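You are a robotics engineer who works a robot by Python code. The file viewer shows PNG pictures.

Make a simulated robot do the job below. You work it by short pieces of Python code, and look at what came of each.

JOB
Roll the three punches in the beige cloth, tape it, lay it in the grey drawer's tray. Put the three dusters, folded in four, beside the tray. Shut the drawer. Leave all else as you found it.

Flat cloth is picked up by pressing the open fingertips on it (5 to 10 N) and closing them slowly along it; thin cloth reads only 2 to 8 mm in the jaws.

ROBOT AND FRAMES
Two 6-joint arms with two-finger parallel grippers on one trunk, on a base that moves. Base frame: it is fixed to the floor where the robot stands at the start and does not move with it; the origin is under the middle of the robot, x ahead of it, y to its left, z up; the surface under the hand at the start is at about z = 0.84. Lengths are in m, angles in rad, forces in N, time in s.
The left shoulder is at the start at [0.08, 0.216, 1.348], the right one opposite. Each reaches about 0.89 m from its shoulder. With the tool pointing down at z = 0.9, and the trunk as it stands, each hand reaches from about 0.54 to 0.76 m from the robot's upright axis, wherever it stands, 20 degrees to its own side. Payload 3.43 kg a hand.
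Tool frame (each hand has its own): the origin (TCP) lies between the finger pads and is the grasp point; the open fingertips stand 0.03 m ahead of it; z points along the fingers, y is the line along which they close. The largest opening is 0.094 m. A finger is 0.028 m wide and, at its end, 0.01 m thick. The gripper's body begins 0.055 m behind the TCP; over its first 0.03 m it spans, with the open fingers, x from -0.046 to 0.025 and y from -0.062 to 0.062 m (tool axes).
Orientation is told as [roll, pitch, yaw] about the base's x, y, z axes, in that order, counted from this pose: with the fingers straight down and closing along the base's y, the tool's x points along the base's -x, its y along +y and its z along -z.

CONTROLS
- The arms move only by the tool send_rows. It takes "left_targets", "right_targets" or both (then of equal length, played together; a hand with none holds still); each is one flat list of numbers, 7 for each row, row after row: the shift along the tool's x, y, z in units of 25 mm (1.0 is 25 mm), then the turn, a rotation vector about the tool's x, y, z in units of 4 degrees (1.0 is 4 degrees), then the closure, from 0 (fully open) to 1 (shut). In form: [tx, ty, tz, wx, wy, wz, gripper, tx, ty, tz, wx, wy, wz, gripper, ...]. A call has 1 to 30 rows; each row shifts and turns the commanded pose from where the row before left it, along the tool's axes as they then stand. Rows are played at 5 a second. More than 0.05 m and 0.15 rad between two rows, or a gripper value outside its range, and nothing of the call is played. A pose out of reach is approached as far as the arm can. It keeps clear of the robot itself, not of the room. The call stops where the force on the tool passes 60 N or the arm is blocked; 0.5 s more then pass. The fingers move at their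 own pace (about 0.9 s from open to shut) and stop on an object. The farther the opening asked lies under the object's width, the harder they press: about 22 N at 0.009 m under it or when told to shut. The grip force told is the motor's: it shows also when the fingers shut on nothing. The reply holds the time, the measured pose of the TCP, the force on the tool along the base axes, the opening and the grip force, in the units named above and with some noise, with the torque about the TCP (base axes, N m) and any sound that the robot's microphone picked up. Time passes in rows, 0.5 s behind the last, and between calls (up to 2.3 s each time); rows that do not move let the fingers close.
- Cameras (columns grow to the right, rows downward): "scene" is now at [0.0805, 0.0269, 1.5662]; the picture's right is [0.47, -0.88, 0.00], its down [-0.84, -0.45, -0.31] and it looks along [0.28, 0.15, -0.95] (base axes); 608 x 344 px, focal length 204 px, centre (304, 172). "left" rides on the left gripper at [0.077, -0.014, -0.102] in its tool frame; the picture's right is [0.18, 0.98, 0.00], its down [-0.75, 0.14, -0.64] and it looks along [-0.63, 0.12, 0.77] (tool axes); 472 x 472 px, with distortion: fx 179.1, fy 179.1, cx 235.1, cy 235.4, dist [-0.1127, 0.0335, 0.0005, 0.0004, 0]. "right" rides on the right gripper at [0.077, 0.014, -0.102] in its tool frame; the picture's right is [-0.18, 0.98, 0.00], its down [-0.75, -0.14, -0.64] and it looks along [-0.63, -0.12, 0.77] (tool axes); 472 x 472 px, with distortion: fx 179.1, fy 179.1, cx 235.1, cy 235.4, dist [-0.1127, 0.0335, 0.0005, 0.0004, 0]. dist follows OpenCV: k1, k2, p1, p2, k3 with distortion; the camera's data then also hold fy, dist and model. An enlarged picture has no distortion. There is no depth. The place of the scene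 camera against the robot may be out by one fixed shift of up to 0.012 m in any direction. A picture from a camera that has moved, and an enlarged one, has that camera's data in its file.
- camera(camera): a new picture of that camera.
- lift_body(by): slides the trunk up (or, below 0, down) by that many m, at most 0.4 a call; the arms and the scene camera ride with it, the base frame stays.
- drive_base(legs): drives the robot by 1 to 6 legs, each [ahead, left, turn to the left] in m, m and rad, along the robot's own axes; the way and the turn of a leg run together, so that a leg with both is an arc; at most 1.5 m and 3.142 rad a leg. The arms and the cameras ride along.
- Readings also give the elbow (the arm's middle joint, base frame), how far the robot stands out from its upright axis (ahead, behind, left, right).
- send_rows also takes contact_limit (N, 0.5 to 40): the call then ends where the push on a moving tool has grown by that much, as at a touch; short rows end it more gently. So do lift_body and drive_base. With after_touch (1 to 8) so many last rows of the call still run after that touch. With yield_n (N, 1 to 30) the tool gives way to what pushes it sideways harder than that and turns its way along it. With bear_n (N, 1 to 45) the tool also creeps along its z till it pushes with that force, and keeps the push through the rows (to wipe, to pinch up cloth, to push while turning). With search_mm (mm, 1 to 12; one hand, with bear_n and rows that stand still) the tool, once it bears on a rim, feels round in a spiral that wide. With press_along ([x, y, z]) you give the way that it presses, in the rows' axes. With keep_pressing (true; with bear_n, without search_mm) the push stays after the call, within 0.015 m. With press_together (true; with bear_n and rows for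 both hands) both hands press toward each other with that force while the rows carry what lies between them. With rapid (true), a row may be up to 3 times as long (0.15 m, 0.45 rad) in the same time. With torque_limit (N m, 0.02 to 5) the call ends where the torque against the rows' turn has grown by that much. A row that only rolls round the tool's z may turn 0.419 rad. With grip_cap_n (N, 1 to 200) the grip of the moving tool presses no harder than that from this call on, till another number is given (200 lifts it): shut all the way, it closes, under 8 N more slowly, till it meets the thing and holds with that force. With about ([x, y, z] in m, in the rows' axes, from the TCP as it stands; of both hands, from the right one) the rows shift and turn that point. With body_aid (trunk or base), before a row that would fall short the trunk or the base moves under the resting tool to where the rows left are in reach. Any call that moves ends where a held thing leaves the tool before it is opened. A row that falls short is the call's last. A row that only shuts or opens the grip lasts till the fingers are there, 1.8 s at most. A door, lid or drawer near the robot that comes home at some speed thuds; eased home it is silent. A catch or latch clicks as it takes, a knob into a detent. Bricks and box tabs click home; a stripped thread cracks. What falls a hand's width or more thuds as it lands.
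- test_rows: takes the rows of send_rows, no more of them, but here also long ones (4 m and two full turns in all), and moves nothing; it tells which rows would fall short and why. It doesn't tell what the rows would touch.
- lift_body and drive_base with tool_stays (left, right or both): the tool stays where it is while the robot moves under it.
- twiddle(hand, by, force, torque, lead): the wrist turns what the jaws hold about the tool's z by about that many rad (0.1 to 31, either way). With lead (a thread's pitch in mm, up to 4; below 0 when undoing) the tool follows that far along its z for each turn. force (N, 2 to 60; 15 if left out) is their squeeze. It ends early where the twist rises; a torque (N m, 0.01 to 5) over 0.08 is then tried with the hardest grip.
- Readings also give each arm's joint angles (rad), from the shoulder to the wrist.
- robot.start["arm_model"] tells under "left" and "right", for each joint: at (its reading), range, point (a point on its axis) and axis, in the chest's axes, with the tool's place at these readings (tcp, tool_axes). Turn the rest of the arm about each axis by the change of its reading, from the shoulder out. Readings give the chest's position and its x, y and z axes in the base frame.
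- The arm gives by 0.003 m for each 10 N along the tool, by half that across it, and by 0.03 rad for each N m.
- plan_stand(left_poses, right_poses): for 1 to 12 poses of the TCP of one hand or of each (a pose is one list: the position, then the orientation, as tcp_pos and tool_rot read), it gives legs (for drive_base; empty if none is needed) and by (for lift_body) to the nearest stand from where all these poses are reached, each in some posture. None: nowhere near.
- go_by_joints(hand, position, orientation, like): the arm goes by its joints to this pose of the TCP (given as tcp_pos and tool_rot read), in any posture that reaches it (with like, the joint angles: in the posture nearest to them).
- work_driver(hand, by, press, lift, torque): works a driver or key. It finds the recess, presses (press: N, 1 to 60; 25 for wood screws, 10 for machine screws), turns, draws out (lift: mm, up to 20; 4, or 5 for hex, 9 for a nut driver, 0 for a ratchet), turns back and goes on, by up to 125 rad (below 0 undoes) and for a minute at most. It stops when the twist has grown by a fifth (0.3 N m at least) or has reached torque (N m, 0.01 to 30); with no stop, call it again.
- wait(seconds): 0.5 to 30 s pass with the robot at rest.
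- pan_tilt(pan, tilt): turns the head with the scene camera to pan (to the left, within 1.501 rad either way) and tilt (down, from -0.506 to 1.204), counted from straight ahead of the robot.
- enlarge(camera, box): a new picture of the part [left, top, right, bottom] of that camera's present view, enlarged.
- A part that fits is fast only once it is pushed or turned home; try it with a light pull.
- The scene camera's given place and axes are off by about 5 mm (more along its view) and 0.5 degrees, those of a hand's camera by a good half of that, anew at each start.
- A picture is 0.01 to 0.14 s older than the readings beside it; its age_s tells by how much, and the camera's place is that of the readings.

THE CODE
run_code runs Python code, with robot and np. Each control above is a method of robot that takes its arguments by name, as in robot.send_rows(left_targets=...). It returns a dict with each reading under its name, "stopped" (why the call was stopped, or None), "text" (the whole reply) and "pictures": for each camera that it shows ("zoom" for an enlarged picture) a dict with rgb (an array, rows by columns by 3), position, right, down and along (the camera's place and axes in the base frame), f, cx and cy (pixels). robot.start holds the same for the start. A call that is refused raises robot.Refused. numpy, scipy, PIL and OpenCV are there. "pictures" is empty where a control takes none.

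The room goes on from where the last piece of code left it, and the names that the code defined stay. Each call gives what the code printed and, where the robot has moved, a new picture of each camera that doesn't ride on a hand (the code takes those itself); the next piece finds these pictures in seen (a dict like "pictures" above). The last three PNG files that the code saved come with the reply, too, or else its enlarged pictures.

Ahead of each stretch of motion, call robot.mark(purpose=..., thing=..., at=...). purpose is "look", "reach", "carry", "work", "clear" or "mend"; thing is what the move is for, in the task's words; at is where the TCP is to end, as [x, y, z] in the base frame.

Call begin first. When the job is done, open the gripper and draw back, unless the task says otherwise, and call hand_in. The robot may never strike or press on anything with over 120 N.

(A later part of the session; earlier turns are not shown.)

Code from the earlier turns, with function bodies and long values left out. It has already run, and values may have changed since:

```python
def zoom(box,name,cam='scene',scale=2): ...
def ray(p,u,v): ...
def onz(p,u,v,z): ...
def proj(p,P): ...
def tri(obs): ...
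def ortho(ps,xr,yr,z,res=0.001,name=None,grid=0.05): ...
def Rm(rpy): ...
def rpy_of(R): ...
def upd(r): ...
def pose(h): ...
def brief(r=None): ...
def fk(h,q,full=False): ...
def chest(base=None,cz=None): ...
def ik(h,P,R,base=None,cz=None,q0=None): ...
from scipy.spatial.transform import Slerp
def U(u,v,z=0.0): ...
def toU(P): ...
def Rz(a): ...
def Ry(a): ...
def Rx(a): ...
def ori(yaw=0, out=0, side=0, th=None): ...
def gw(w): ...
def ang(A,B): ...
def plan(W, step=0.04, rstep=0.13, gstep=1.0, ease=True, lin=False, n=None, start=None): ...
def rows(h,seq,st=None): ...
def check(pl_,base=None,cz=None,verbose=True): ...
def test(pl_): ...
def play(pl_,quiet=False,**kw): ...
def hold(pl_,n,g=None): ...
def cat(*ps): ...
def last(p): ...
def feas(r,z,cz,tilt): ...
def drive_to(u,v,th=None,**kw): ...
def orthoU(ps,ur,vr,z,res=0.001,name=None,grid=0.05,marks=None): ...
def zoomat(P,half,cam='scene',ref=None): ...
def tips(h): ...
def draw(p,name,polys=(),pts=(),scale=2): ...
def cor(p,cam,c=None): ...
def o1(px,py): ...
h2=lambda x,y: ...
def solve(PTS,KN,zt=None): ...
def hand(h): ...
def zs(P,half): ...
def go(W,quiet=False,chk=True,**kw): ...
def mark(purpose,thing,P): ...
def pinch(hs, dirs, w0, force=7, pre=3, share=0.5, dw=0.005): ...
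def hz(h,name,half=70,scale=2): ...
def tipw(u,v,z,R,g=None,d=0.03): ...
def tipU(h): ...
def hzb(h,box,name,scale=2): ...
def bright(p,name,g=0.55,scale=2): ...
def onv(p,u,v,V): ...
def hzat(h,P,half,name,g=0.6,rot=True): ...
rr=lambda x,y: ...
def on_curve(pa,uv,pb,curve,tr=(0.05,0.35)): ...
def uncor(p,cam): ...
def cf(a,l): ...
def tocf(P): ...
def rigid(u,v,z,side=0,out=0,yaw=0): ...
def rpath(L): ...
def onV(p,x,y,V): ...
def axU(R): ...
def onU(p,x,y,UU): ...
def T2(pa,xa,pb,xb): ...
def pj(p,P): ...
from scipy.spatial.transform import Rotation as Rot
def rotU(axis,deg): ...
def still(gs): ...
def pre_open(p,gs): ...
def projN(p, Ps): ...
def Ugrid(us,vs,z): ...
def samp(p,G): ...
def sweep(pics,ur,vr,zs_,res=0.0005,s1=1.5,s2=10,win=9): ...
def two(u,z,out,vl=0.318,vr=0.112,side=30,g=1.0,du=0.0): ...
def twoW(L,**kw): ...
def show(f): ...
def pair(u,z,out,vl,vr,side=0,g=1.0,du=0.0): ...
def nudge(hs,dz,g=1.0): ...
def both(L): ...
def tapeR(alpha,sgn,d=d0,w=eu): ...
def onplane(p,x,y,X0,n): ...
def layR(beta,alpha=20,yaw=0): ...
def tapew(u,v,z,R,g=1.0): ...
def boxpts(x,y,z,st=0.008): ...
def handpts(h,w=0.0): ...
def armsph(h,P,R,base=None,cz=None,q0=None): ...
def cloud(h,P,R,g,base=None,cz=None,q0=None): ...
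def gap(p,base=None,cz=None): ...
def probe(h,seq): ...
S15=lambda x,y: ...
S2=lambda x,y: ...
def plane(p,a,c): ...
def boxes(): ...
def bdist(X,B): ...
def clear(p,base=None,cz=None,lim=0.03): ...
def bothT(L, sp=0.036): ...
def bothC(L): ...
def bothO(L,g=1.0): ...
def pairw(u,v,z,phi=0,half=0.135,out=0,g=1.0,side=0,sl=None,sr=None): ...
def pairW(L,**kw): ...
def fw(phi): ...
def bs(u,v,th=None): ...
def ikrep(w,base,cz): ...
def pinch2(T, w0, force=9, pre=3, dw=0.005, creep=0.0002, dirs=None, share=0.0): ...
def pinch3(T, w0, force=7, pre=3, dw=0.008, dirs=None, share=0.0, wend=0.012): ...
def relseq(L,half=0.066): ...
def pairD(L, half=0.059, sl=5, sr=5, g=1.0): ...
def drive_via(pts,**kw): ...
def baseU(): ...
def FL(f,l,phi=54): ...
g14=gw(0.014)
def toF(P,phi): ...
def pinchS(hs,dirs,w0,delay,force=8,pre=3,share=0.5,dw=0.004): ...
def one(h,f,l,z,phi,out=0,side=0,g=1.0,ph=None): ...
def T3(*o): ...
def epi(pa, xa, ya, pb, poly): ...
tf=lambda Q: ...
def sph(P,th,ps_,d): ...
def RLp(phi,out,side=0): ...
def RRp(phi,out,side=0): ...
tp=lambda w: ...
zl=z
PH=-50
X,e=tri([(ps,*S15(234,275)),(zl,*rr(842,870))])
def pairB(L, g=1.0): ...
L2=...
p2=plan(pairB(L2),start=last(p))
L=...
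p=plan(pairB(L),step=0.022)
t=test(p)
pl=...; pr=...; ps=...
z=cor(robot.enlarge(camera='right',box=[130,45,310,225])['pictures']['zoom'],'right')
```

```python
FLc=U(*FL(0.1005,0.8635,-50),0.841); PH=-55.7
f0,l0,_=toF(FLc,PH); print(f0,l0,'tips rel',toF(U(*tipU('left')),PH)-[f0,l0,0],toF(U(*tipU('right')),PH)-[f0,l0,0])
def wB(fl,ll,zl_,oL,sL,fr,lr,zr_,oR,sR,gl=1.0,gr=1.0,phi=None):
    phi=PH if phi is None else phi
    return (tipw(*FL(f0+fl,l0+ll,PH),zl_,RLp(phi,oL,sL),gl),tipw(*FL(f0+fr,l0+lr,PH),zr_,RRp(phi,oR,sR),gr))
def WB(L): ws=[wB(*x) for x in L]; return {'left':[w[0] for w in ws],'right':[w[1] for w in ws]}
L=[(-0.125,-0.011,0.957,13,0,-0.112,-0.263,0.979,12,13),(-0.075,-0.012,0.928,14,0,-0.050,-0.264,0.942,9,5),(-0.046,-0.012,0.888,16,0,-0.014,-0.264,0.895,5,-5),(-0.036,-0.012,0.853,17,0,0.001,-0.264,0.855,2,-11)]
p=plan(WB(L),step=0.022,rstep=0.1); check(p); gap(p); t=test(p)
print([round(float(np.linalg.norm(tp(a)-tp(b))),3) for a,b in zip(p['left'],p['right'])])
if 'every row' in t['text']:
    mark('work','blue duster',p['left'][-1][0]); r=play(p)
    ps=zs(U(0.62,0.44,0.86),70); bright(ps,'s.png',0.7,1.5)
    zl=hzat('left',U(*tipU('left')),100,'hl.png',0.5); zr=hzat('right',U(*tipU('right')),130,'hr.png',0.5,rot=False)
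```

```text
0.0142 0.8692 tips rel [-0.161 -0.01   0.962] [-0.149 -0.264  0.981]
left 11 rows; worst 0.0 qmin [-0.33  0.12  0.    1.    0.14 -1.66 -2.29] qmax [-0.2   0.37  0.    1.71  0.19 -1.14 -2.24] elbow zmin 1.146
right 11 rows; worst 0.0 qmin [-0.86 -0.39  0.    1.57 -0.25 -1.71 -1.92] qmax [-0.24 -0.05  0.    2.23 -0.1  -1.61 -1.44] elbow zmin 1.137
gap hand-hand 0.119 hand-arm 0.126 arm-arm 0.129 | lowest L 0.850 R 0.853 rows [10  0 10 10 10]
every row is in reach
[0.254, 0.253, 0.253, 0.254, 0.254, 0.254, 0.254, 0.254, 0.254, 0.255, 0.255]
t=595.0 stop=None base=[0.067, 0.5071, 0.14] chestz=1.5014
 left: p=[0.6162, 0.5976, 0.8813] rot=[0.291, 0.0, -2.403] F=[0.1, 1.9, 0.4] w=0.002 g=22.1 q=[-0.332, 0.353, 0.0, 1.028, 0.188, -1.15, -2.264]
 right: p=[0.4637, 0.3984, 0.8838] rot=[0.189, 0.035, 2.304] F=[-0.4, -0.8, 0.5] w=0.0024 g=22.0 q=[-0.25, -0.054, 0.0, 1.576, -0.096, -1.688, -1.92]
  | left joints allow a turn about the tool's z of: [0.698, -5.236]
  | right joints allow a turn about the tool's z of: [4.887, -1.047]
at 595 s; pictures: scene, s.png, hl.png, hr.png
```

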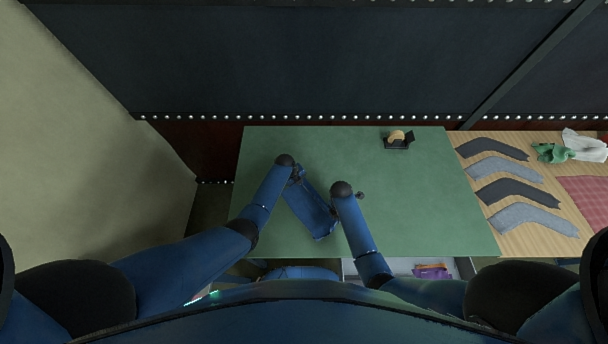

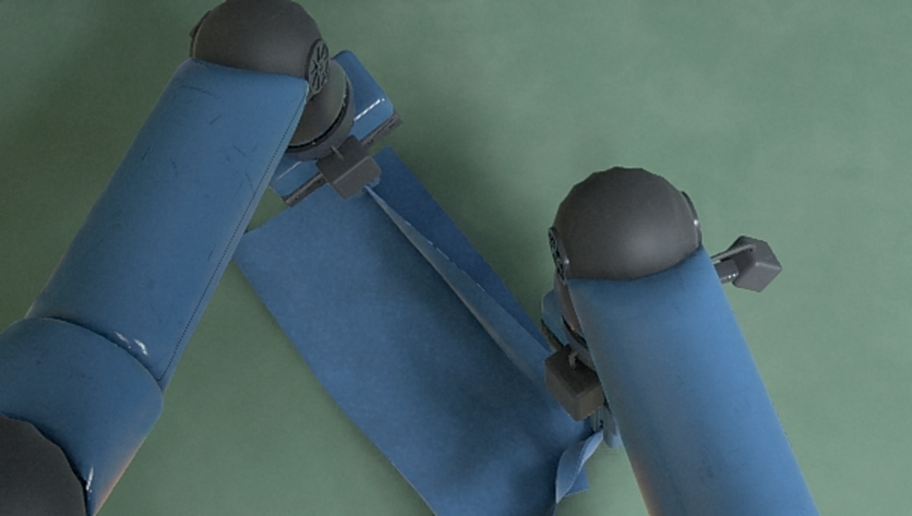

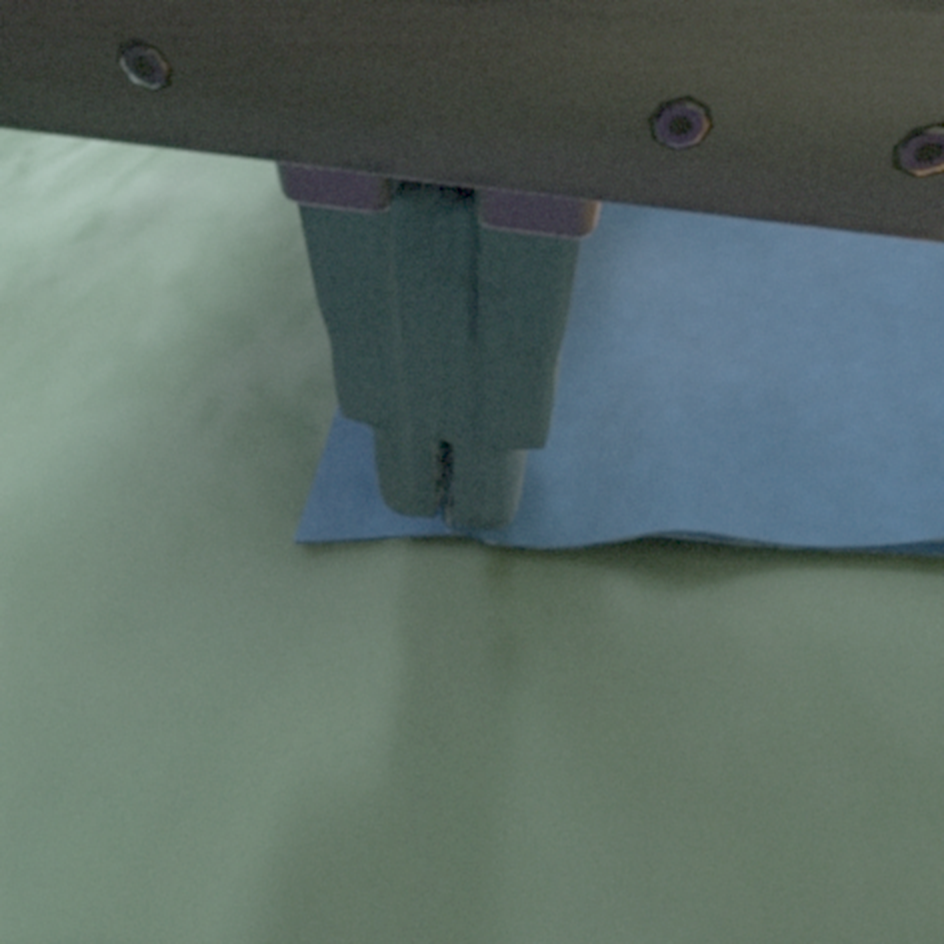

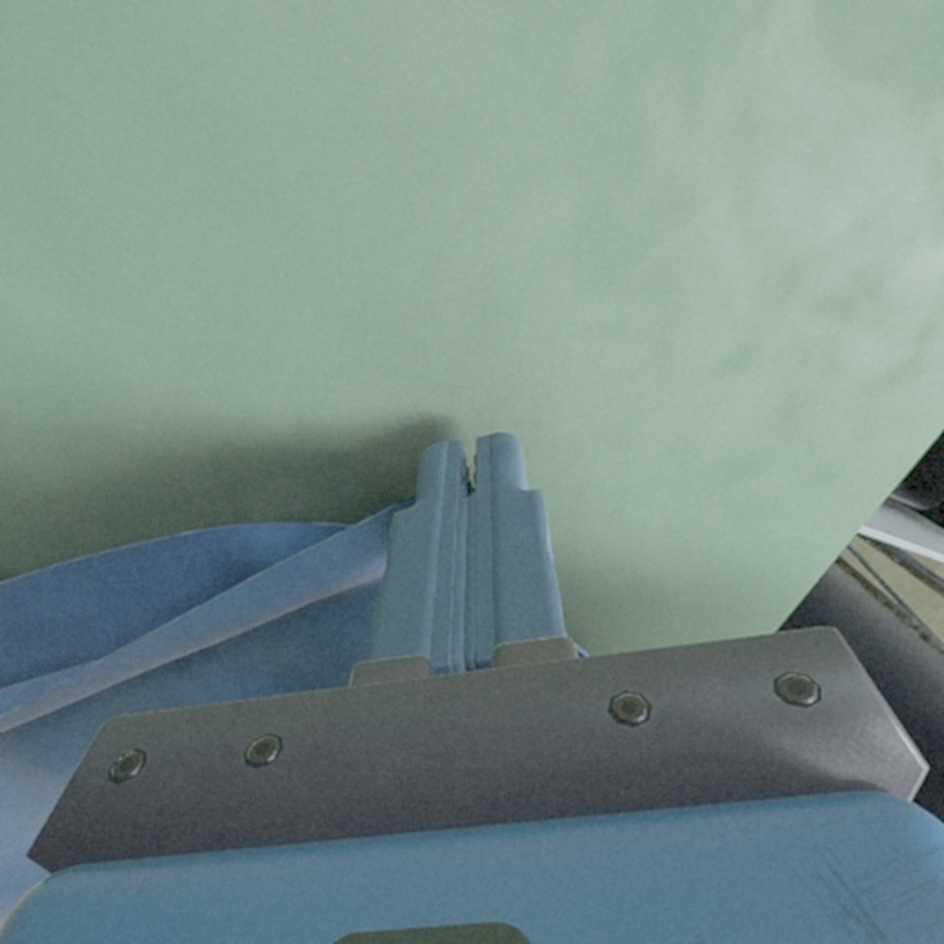

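```python
rel=lambda P:(toF(P,PH)-[f0,l0,0]).round(3)
print('far-left',rel(onz(zl,*rr(297,541),0.841)),rel(onz(ps,*S15(390,147),0.841)))
print('far edge',[rel(onz(zr,*h2(x,y),0.842)) for x,y in[(0,580),(120,543),(250,521),(340,523)]])
print('held edge',[rel(onz(zr,*h2(x,y),0.862)) for x,y in[(0,690),(120,650),(250,578),(400,503)]])
print('fold',[rel(onz(ps,*S15(x,y),0.846)) for x,y in[(233,258),(330,395),(435,514)]])
print('tips',rel(U(*tipU('left'))),rel(U(*tipU('right'))))
ps2=zs(U(0.47,0.38,0.85),35); bright(ps2,'s.png',0.55,1.5)
```

```text
far-left [-0.002  0.004  0.841] [-0.    -0.     0.841]
far edge [array([ 0.004, -0.134,  0.842]), array([ 0.006, -0.167,  0.842]), array([ 0.002, -0.201,  0.842]), array([-0.006, -0.224,  0.842])]
held edge [array([-0.016, -0.129,  0.862]), array([-0.014, -0.162,  0.862]), array([-0.003, -0.202,  0.862]), array([ 0.006, -0.243,  0.862])]
fold [array([-0.146, -0.014,  0.846]), array([-0.144, -0.137,  0.846]), array([-0.131, -0.242,  0.846])]
tips [-0.037 -0.011  0.853] [ 0.001 -0.264  0.854]
at 595 s; pictures: s.png
```

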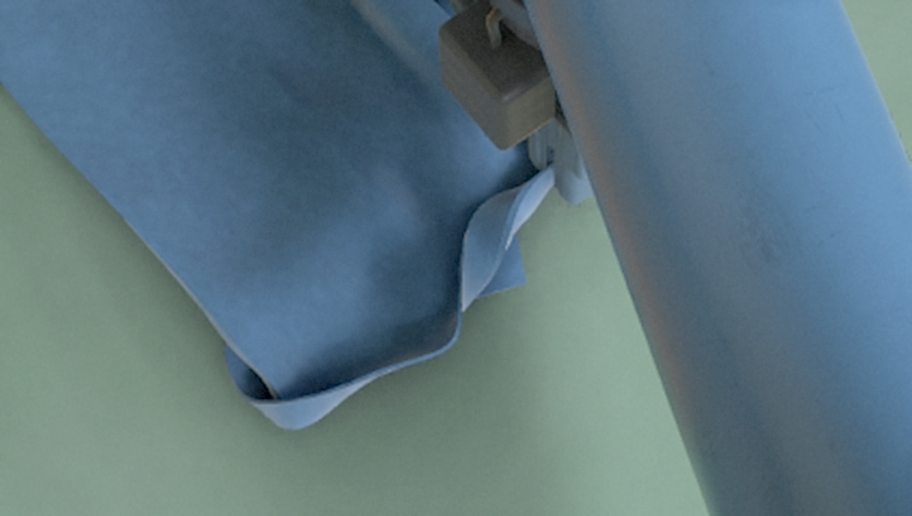

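```python
def wR(fr,lr,z_,oR,sR,g): return wB(0,0,0,0,0,fr,lr,z_,oR,sR,1.0,g)[1]
p0=still({'right':g14})
p1=plan({'right':[wR(0.0,-0.282,0.852,2,-15,g14),wR(-0.002,-0.305,0.852,2,-17,g14),wR(-0.002,-0.312,0.866,2,-16,g14)]},step=0.012,start=last(p0))
p2=plan({'right':[wR(0.012,-0.312,0.895,2,-4,gw(0.03))]},start=last(p1))
p=cat(p0,p1,p2); check(p); t=test(p)
if 'every row' in t['text']:
    mark('clear','blue duster',p['right'][-1][0]); r=play(p)
    ps=zs(U(0.49,0.38,0.85),40); bright(ps,'s.png',0.55,1.5)
    zr=hzat('right',U(*tipU('right')),130,'hr.png',0.5,rot=False)
```

```text
right 10 rows; worst 0.0 qmin [-0.24 -0.24  0.    1.55 -0.14 -1.79 -2.06] qmax [-0.11 -0.05  0.    1.89 -0.06 -1.69 -1.92] elbow zmin 1.137
every row is in reach
t=597.9 stop=None base=[0.0669, 0.5071, 0.14] chestz=1.5014
 left: p=[0.6162, 0.5976, 0.8815] rot=[0.291, 0.0, -2.402] F=[0.9, 2.0, 0.3] w=0.002 g=22.6 q=[-0.332, 0.353, 0.0, 1.028, 0.187, -1.15, -2.264]
 right: p=[0.4318, 0.3562, 0.9254] rot=[0.07, 0.038, 2.307] F=[-2.5, 0.1, -1.4] w=0.0304 g=0.2 q=[-0.119, -0.246, 0.0, 1.899, -0.066, -1.696, -2.059]
  | right joints allow a turn about the tool's z of: [5.061, -0.873]
at 598 s; pictures: scene, s.png, hr.png
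```

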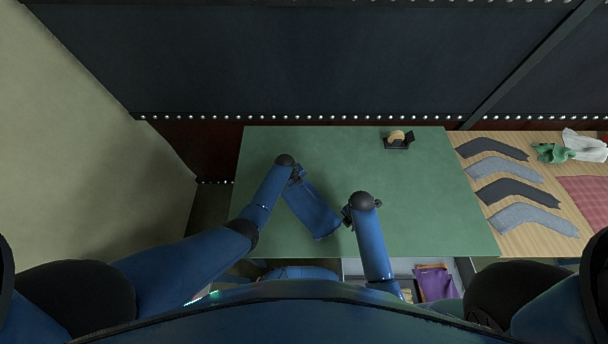

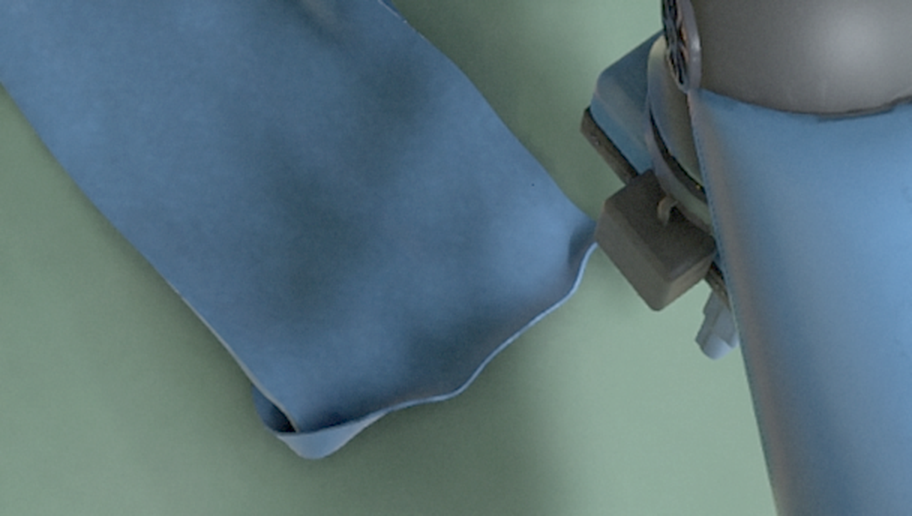

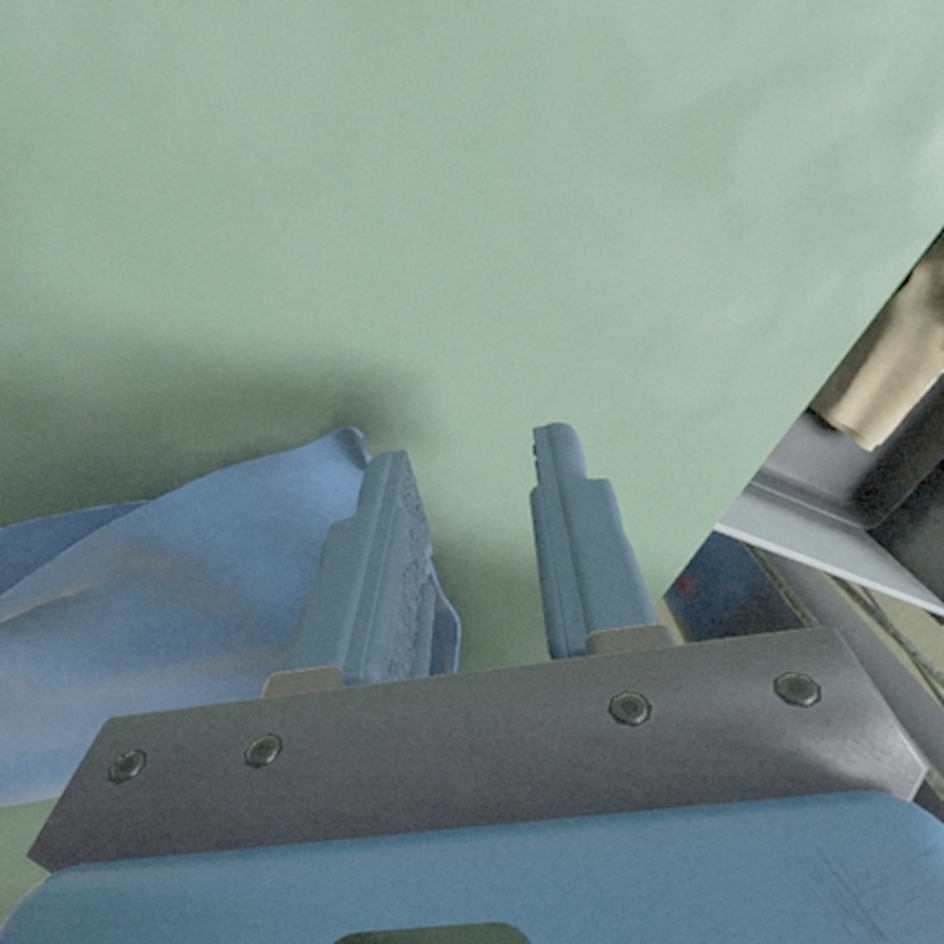

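```python
zr1=hzat('right',U(*FL(f0+0.015,l0-0.275,PH),0.855),45,'hr.png',0.5,rot=False)
ps=zs(U(*FL(f0+0.0,l0-0.275,PH),0.855),20); bright(ps,'s.png',0.5,1.5)
for z_ in(0.845,0.855,0.865): print(z_,rel(onz(zr,*h2(356,428),z_)),rel(onz(zr,*h2(367,455),z_)))
```

```text
0.845 [ 0.014 -0.274  0.845] [ 0.004 -0.275  0.845]
0.855 [ 0.017 -0.277  0.855] [ 0.008 -0.277  0.855]
0.865 [ 0.021 -0.279  0.865] [ 0.012 -0.279  0.865]
at 598 s; pictures: hr.png, s.png
```

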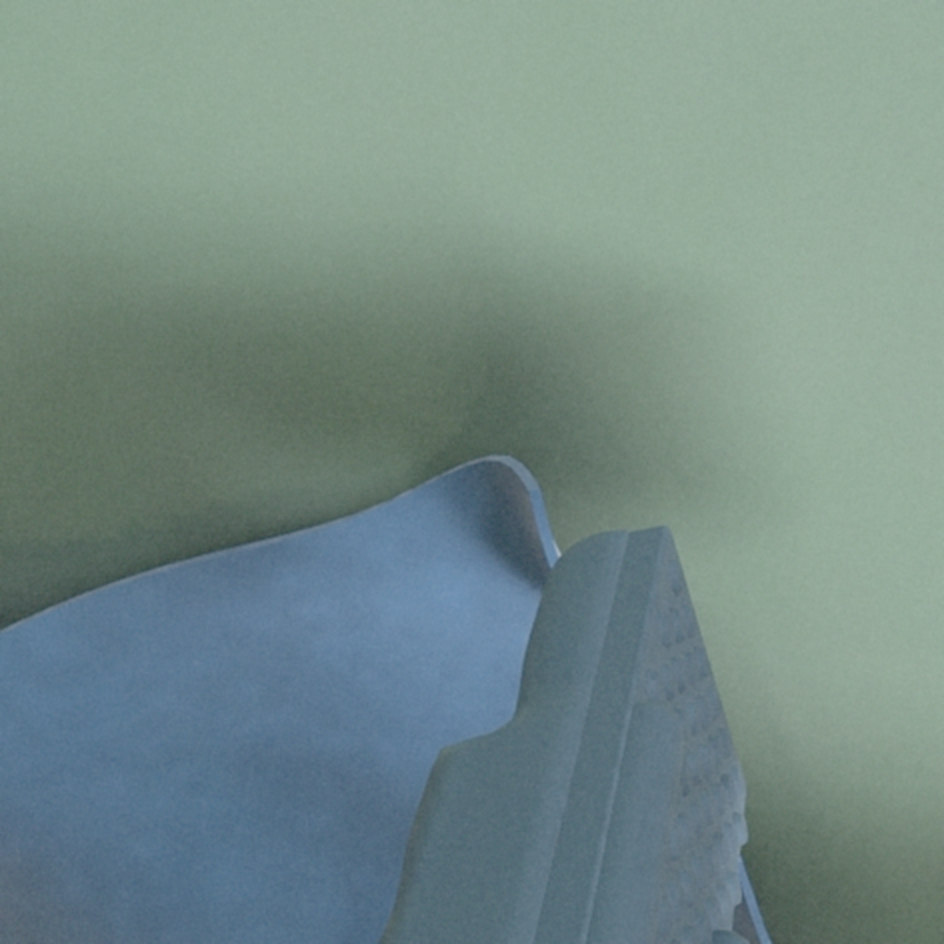

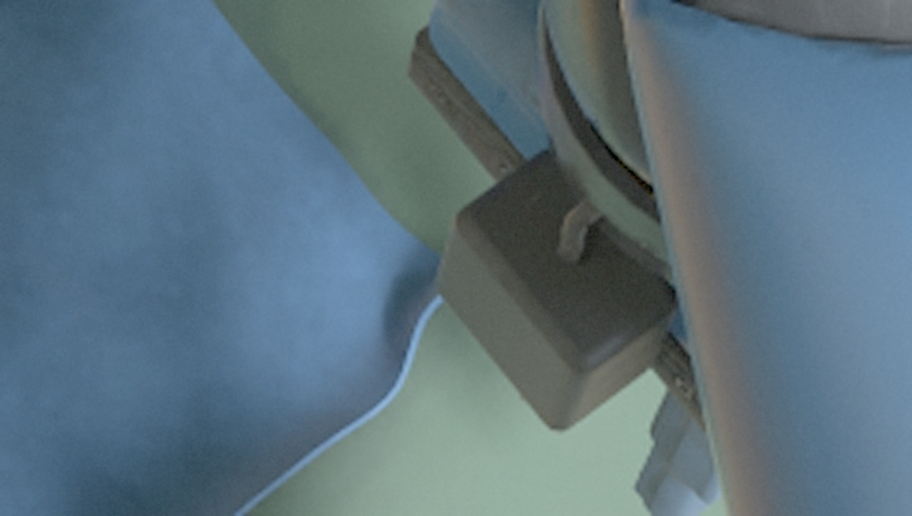

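```python
def RRy(yaw,phi=None,out=0,side=0): return rotU('z',PH if phi is None else phi)@ori(yaw,out,side)
g30=gw(0.030)
Pa=np.array([0.012,-0.312,0.895]); Pb=np.array([0.008,-0.280,0.886]); seq=[]
N=10
w=np.ones(N); w[0]=.6; w[-1]=.5; s=np.cumsum(w)/w.sum()
# the shift and lean first ride along in short steps, the rest is a roll
Rc=pose('right')[1]
W={'right':[tipw(*FL(f0+a[0],l0+a[1],PH),a[2],RRy(y,None,0,0),g30) for a,y in[(Pa*0.75+Pb*0.25,135),(Pa*.5+Pb*.5,90),(Pa*.25+Pb*.75,45),(Pb,0)]]}
p=plan(W,rstep=0.145); check(p); gap(p); t=test(p)
if 'every row' in t['text']:
    mark('mend','blue duster',p['right'][-1][0]); r=play(p)
    ps=zs(U(*FL(f0+0.0,l0-0.275,PH),0.855),25); bright(ps,'s.png',0.5,1.5)
    zr=hzat('right',U(*FL(f0+0.0,l0-0.275,PH),0.855),70,'hr.png',0.5)
```

```text
right 23 rows; worst 0.0 qmin [-0.12 -0.25  0.    1.82 -0.06 -1.69 -1.99] qmax [-0.07 -0.19  0.    1.89  0.   -1.63  1.1 ] elbow zmin 1.139
gap hand-hand 0.164 hand-arm 0.167 arm-arm 0.188 | lowest L 0.850 R 0.886 rows [22 22 22  0 22]
every row is in reach
t=603.4 stop=None base=[0.067, 0.5071, 0.14] chestz=1.5014
 left: p=[0.6164, 0.5977, 0.8813] rot=[0.291, 0.0, -2.403] F=[1.1, 2.2, 0.5] w=0.002 g=21.5 q=[-0.332, 0.353, 0.0, 1.028, 0.187, -1.15, -2.264]
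 right: p=[0.4523, 0.3781, 0.916] rot=[-0.003, 0.005, -0.843] F=[-2.5, -1.7, -1.0] w=0.0304 g=0.0 q=[-0.124, -0.199, 0.0, 1.831, 0.003, -1.635, 1.103]
  | right joints allow a turn about the tool's z of: [1.92, -4.014]
at 603 s; pictures: scene, s.png, hr.png
```

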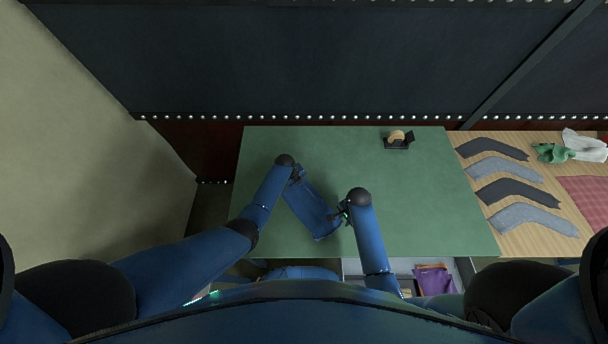

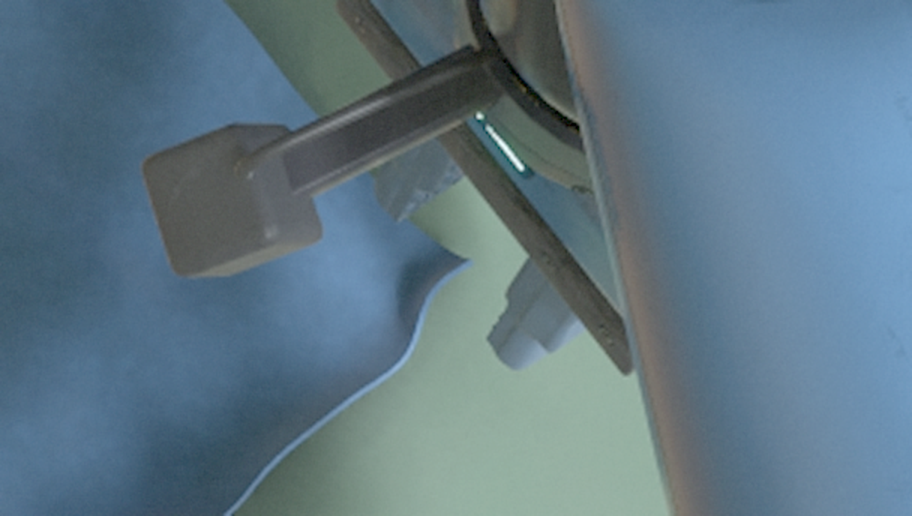

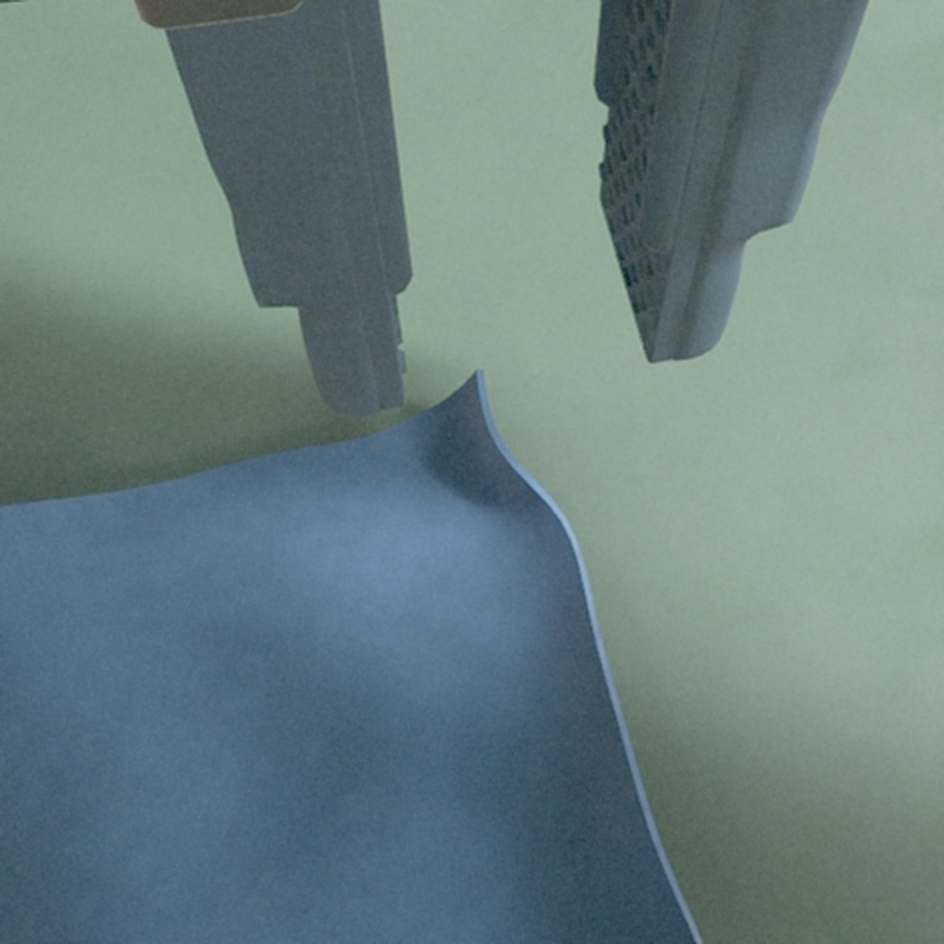

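```python
X,e=tri([(ps,*S15(470,261)),(zr,*rr(480,371))]); print('corner',rel(X),e)
X,e=tri([(zr1,*h2(533,495)),(zr,*rr(480,371))]); print('corner hh',rel(X),e)
for a,b in[((430,297),(497,440)),((405,362),(565,525))]:
    X,e=tri([(ps,*S15(*a)),(zr,*rr(*b))]); print('edge',rel(X),e)
poly=[h2(*a) for a in[(533,495),(512,460),(490,457),(440,475),(390,502),(300,533),(150,572)]]
for b in[(480,371),(460,390),(440,405),(410,420),(370,436),(300,450)]:
    r_=epi(zr,*rr(*b),zr1,poly); print('held edge',rel(U(*r_[0])),r_[1])
print(rel(U(*tipU('right'))))
```

```text
corner [ 0.01  -0.279  0.863] [0.0012730183434454955, 0.0012730183434455735]
corner hh [ 0.013 -0.279  0.855] [0.0015132335112619927, 0.0015132335112619207]
edge [-0.004 -0.28   0.866] [0.0002730360427174575, 0.0002730360427175139]
edge [-0.016 -0.287  0.86 ] [0.00023073806193891352, 0.00023073806193896172]
held edge [ 0.013 -0.279  0.855] 0.0015
held edge [ 0.012 -0.277  0.851] 0.0001
held edge [ 0.013 -0.273  0.844] 0.0
held edge [ 0.013 -0.268  0.842] 0.0
held edge [ 0.011 -0.261  0.842] 0.0
held edge [ 0.01  -0.25   0.844] 0.0001
[ 0.008 -0.28   0.886]
at 603 s; pictures: none, as the robot has not moved
```

```python
p=plan({'right':[tipw(*FL(f0+0.002,l0-0.278,PH),0.8462,RRy(0),g30)]},step=0.02); t=test(p)
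if 'every row' in t['text']:
    mark('mend','blue duster',p['right'][-1][0]); a=p['right'][-1]
    p['right']+=[(a[0],a[1],1.0)]*2
    r=play(p,grip_cap_n=200)
    zr=hzat('right',U(*tipU('right')),80,'hr.png',0.5)
    ps=zs(U(*FL(f0+0.0,l0-0.275,PH),0.855),25); bright(ps,'s.png',0.5,1.5)
    print(rel(U(*tipU('right'))),rel(U(*tipU('left'))))
```

```text
every row is in reach
t=605.4 stop=None base=[0.067, 0.5071, 0.14] chestz=1.5014
 left: p=[0.6163, 0.5975, 0.8813] rot=[0.291, 0.0, -2.403] F=[0.8, 1.4, 0.2] w=0.002 g=21.8 q=[-0.332, 0.353, 0.0, 1.028, 0.187, -1.15, -2.264]
 right: p=[0.4501, 0.3835, 0.876] rot=[-0.002, -0.005, -0.832] F=[-1.0, -2.6, -0.8] w=0.002 g=22.1 q=[-0.152, -0.19, 0.0, 1.696, -0.005, -1.504, 1.121]
  | right joints allow a turn about the tool's z of: [1.745, -4.014]
[ 0.002 -0.278  0.846] [-0.037 -0.011  0.853]
at 605 s; pictures: scene, hr.png, s.png
```

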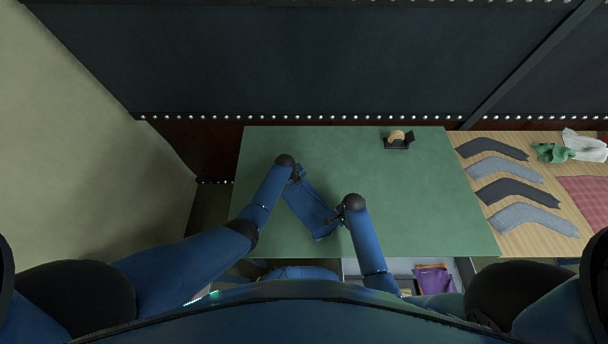

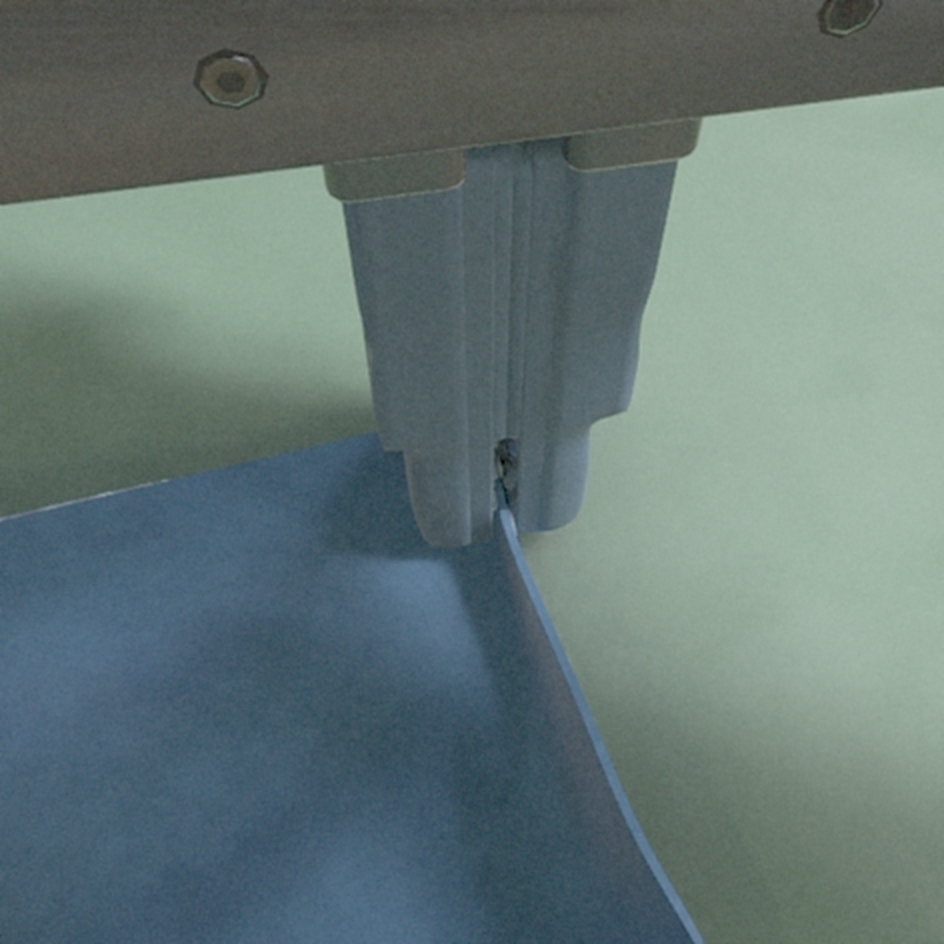

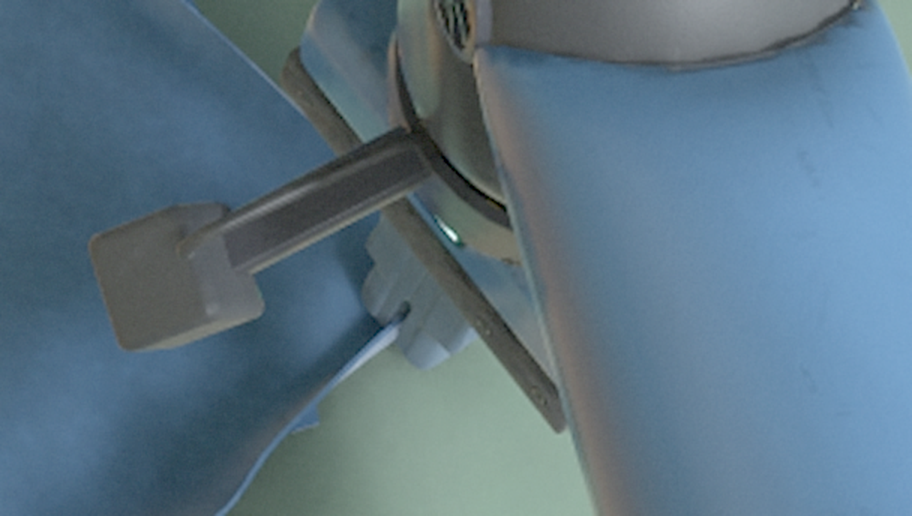

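```python
def RRs(phi,out,side): return pairw(0,0,0,phi,0,out,1,side)['right'][1]
def wC(fl,ll,zl_,oL,sL,fr,lr,zr_,Rr,gl=1.0,gr=1.0):
    return (tipw(*FL(f0+fl,l0+ll,PH),zl_,RLp(PH,oL,sL),gl),tipw(*FL(f0+fr,l0+lr,PH),zr_,Rr,gr))
def WC(L): ws=[wC(*x) for x in L]; return {'left':[w[0] for w in ws],'right':[w[1] for w in ws]}
Rh=RRs(PH,18,50); Rn=pose('right')[1]
sl_=Slerp([0,1],Rot.from_matrix([Rn,Rh]))
L=[(-0.045,-0.011,0.90,15,0,-0.02,-0.276,0.897,sl_(0.25).as_matrix()),(-0.035,-0.011,0.99,18,1,-0.03,-0.276,1.0,sl_(0.7).as_matrix()),(0.02,-0.011,1.085,27,3,0.02,-0.276,1.10,sl_(0.93).as_matrix()),(0.075,-0.011,1.13,32,4,0.075,-0.276,1.145,Rh)]
p=plan(WC(L),step=0.03,rstep=0.13); check(p); gap(p); t=test(p)
print([round(float(np.linalg.norm(tp(a)-tp(b))),3) for a,b in zip(p['left'],p['right'])])
L2=[(0.066,-0.011,1.105,30,3,0.066,-0.276,1.12,Rh),(0.0,-0.011,1.075,26,2,-0.004,-0.276,1.09,RRs(PH,16,48)),(-0.09,-0.011,1.025,20,0,-0.098,-0.276,1.038,RRs(PH,13,45)),(-0.15,-0.011,0.975,14,0,-0.16,-0.276,0.987,RRs(PH,10,42))]
p2=plan(WC(L2),start=last(p)); check(p2); gap(p2); t=test(cat(p,p2))
L3=[(-0.08,-0.011,0.93,14,0,-0.07,-0.277,0.935,RRs(PH,14,36)),(-0.036,-0.011,0.853,17,0,-0.015,-0.277,0.857,RRs(PH,20,30))]
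p3=plan(WC(L3),start=last(p2)); check(p3); gap(p3)
```

```text
left 18 rows; worst 0.0 qmin [-0.37  0.32  0.    1.04  0.16 -1.66 -2.26] qmax [-0.32  0.57  0.    1.57  0.37 -1.17 -2.1 ] elbow zmin 1.169
right 18 rows; worst 0.0 qmin [-0.48 -0.69  0.    1.73 -0.31 -1.5  -1.1 ] qmax [ 0.5  -0.21  0.    2.56  0.64 -0.97  1.09] elbow zmin 1.139
gap hand-hand 0.162 hand-arm 0.174 arm-arm 0.169 | lowest L 0.856 R 0.852 rows [0 0 3 0 0]
right hand would fall short: row 16, 17, 18 (row 16: the arm would meet the robot's body; short by 0.016 m and 0.035 rad; no clear posture reaches the last pose from here; it does with the base -0.071 m ahead and 0.071 to the left; it does with the tool turned by [-0.052, 0.244, 0.07] rad about the base axes; with body_aid the robot looks for a place from which the rows are in reach)
[0.269, 0.268, 0.266, 0.266, 0.267, 0.267, 0.267, 0.267, 0.267, 0.267, 0.265, 0.264, 0.265, 0.265, 0.265, 0.266, 0.266, 0.265]
left 9 rows; worst 0.0 qmin [-0.37  0.11  0.    1.47  0.18 -1.71 -2.34] qmax [-0.18  0.54  0.    1.77  0.34 -1.59 -2.11] elbow zmin 1.146
right 9 rows; worst 0.0 qmin [-1.18 -0.78  0.    2.25 -0.58 -1.35 -1.14] qmax [ 0.48 -0.49  0.    2.51  0.64 -0.86  0.67] elbow zmin 1.164
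gap hand-hand 0.224 hand-arm 0.162 arm-arm 0.189 | lowest L 0.973 R 0.976 rows [6 8 8 8 8]
right hand would fall short: row 16, 17, 18, 24, 25, 26, 27 (row 16: the arm would meet the robot's body; short by 0.016 m and 0.035 rad; no clear posture reaches the last pose from here; it does with the base 0.0 m ahead and 0.1 to the left; it does with the tool turned by [-0.175, 0.192, -0.052] rad about the base axes; with body_aid the robot looks for a place from which the rows are in reach)
left 6 rows; worst 0.0 qmin [-0.33  0.14  0.    1.    0.16 -1.66 -2.31] qmax [-0.21  0.37  0.    1.69  0.19 -1.14 -2.25] elbow zmin 1.148
right 6 rows; worst 0.0 qmin [-1.03 -0.69  0.    1.82 -0.51 -0.99 -0.22] qmax [-0.33 -0.53  0.    2.23 -0.2  -0.71  0.53] elbow zmin 1.17
gap hand-hand 0.225 hand-arm 0.175 arm-arm 0.200 | lowest L 0.850 R 0.847 rows [0 0 0 5 5]
at 605 s; pictures: scene
```

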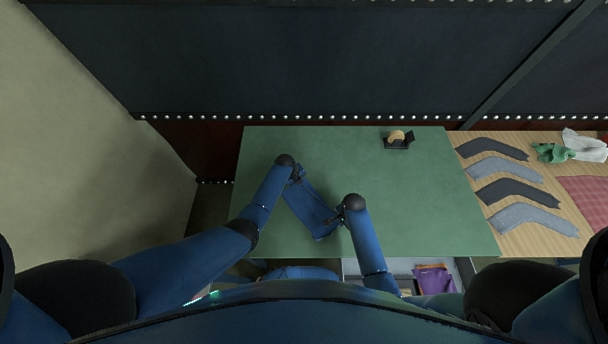

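```python
DL=0.03
def mk(sd,oh):
    Rh=RRs(PH,oh,sd); sl_=Slerp([0,1],Rot.from_matrix([Rn,Rh]))
    L=[(-0.045,-0.011,0.90,15,0,-0.02,-0.276,0.897,sl_(0.25).as_matrix()),(-0.035,-0.006,0.99,18,1,-0.03,-0.271,1.0,sl_(0.7).as_matrix()),(0.02,-0.011+DL*.7,1.085,27,3,0.02,-0.276+DL*.7,1.10,sl_(0.93).as_matrix()),(0.075,-0.011+DL,1.13,32,4,0.075,-0.276+DL,1.145,Rh)]
    p=plan(WC(L),step=0.03,rstep=0.13)
    L2=[(0.066,-0.011+DL,1.105,30,3,0.066,-0.276+DL,1.12,Rh),(0.0,-0.011+DL,1.075,26,2,-0.004,-0.276+DL,1.09,RRs(PH,oh-5,sd-2)),(-0.09,-0.011+DL,1.025,20,0,-0.098,-0.276+DL,1.038,RRs(PH,oh-12,sd-6)),(-0.15,-0.011+DL,0.975,14,0,-0.16,-0.276+DL,0.987,RRs(PH,oh-18,sd-10))]
    p2=plan(WC(L2),start=last(p)); return p,p2
for sd,oh in[(40,25),(34,25)]:
    p,p2=mk(sd,oh); print(sd,oh); t=test(cat(p,p2))
```

```text
40 25
right hand would fall short: row 16, 17 (row 16: joint 3 at its end (1 is at the shoulder); short by 0.009 m and 0.017 rad; another posture of the arm reaches the last pose; with body_aid the robot looks for a place from which the rows are in reach)
34 25
right hand would fall short: row 15, 16 (row 15: joint 3 at its end (1 is at the shoulder); short by 0.009 m and 0.017 rad; another posture of the arm reaches the last pose; with body_aid the robot looks for a place from which the rows are in reach)
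at 605 s; pictures: scene
```

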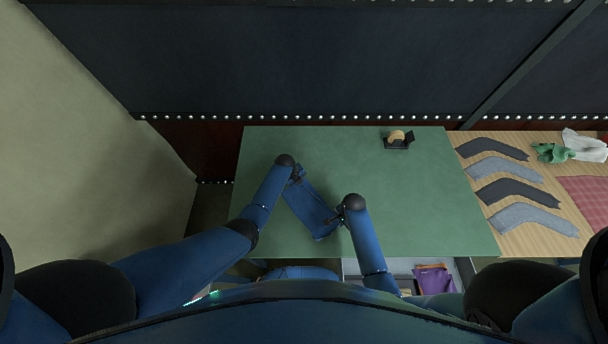

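```python
DL=0.04; sd,oh=40,25
Rh=RRs(PH,oh,sd); sl_=Slerp([0,1],Rot.from_matrix([Rn,Rh]))
L=[(-0.045,-0.011,0.90,15,0,-0.02,-0.276,0.897,sl_(0.25).as_matrix()),(-0.03,-0.003,0.99,18,1,-0.025,-0.268,1.0,sl_(0.68).as_matrix()),(0.035,-0.011+DL*.75,1.08,27,3,0.035,-0.276+DL*.75,1.092,sl_(0.92).as_matrix()),(0.10,-0.011+DL,1.128,33,4,0.10,-0.276+DL,1.14,Rh)]
p=plan(WC(L),step=0.03,rstep=0.13); check(p); t=test(p)
if 'every row' in t['text']:
    mark('mend','blue duster',p['left'][-1][0]); r=play(p)
    ps=zs(U(0.68,0.35,1.0),70); bright(ps,'s.png',0.7,1.5)
    pr=hand('right'); bright(pr,'hr.png',0.7); pl=hand('left'); bright(pl,'hl.png',0.7)
```

```text
left 18 rows; worst 0.0 qmin [-0.33  0.32  0.    1.04  0.16 -1.61 -2.26] qmax [-0.3   0.68  0.    1.48  0.39 -1.17 -2.17] elbow zmin 1.169
right 18 rows; worst 0.0 qmin [-0.55 -0.53  0.    1.73 -0.38 -1.5  -0.88] qmax [ 0.19 -0.2   0.    2.51  0.23 -1.25  1.09] elbow zmin 1.139
every row is in reach
t=609.5 stop=None base=[0.067, 0.5071, 0.14] chestz=1.5014
 left: p=[0.7339, 0.5313, 1.154] rot=[0.578, -0.059, -2.45] F=[2.1, 3.2, -1.5] w=0.002 g=21.8 q=[-0.328, 0.661, 0.0, 1.3, 0.396, -1.529, -2.169]
 right: p=[0.5258, 0.3318, 1.1615] rot=[-0.544, -0.623, 1.072] F=[-0.7, 3.2, -2.7] w=0.002 g=21.8 q=[0.192, -0.302, 0.0, 2.512, 0.234, -1.438, -0.887]
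  | left joints allow a turn about the tool's z of: [0.698, -5.061]
  | right joints allow a turn about the tool's z of: [3.84, -2.094]
at 611 s; pictures: scene, s.png, hr.png, hl.png
```

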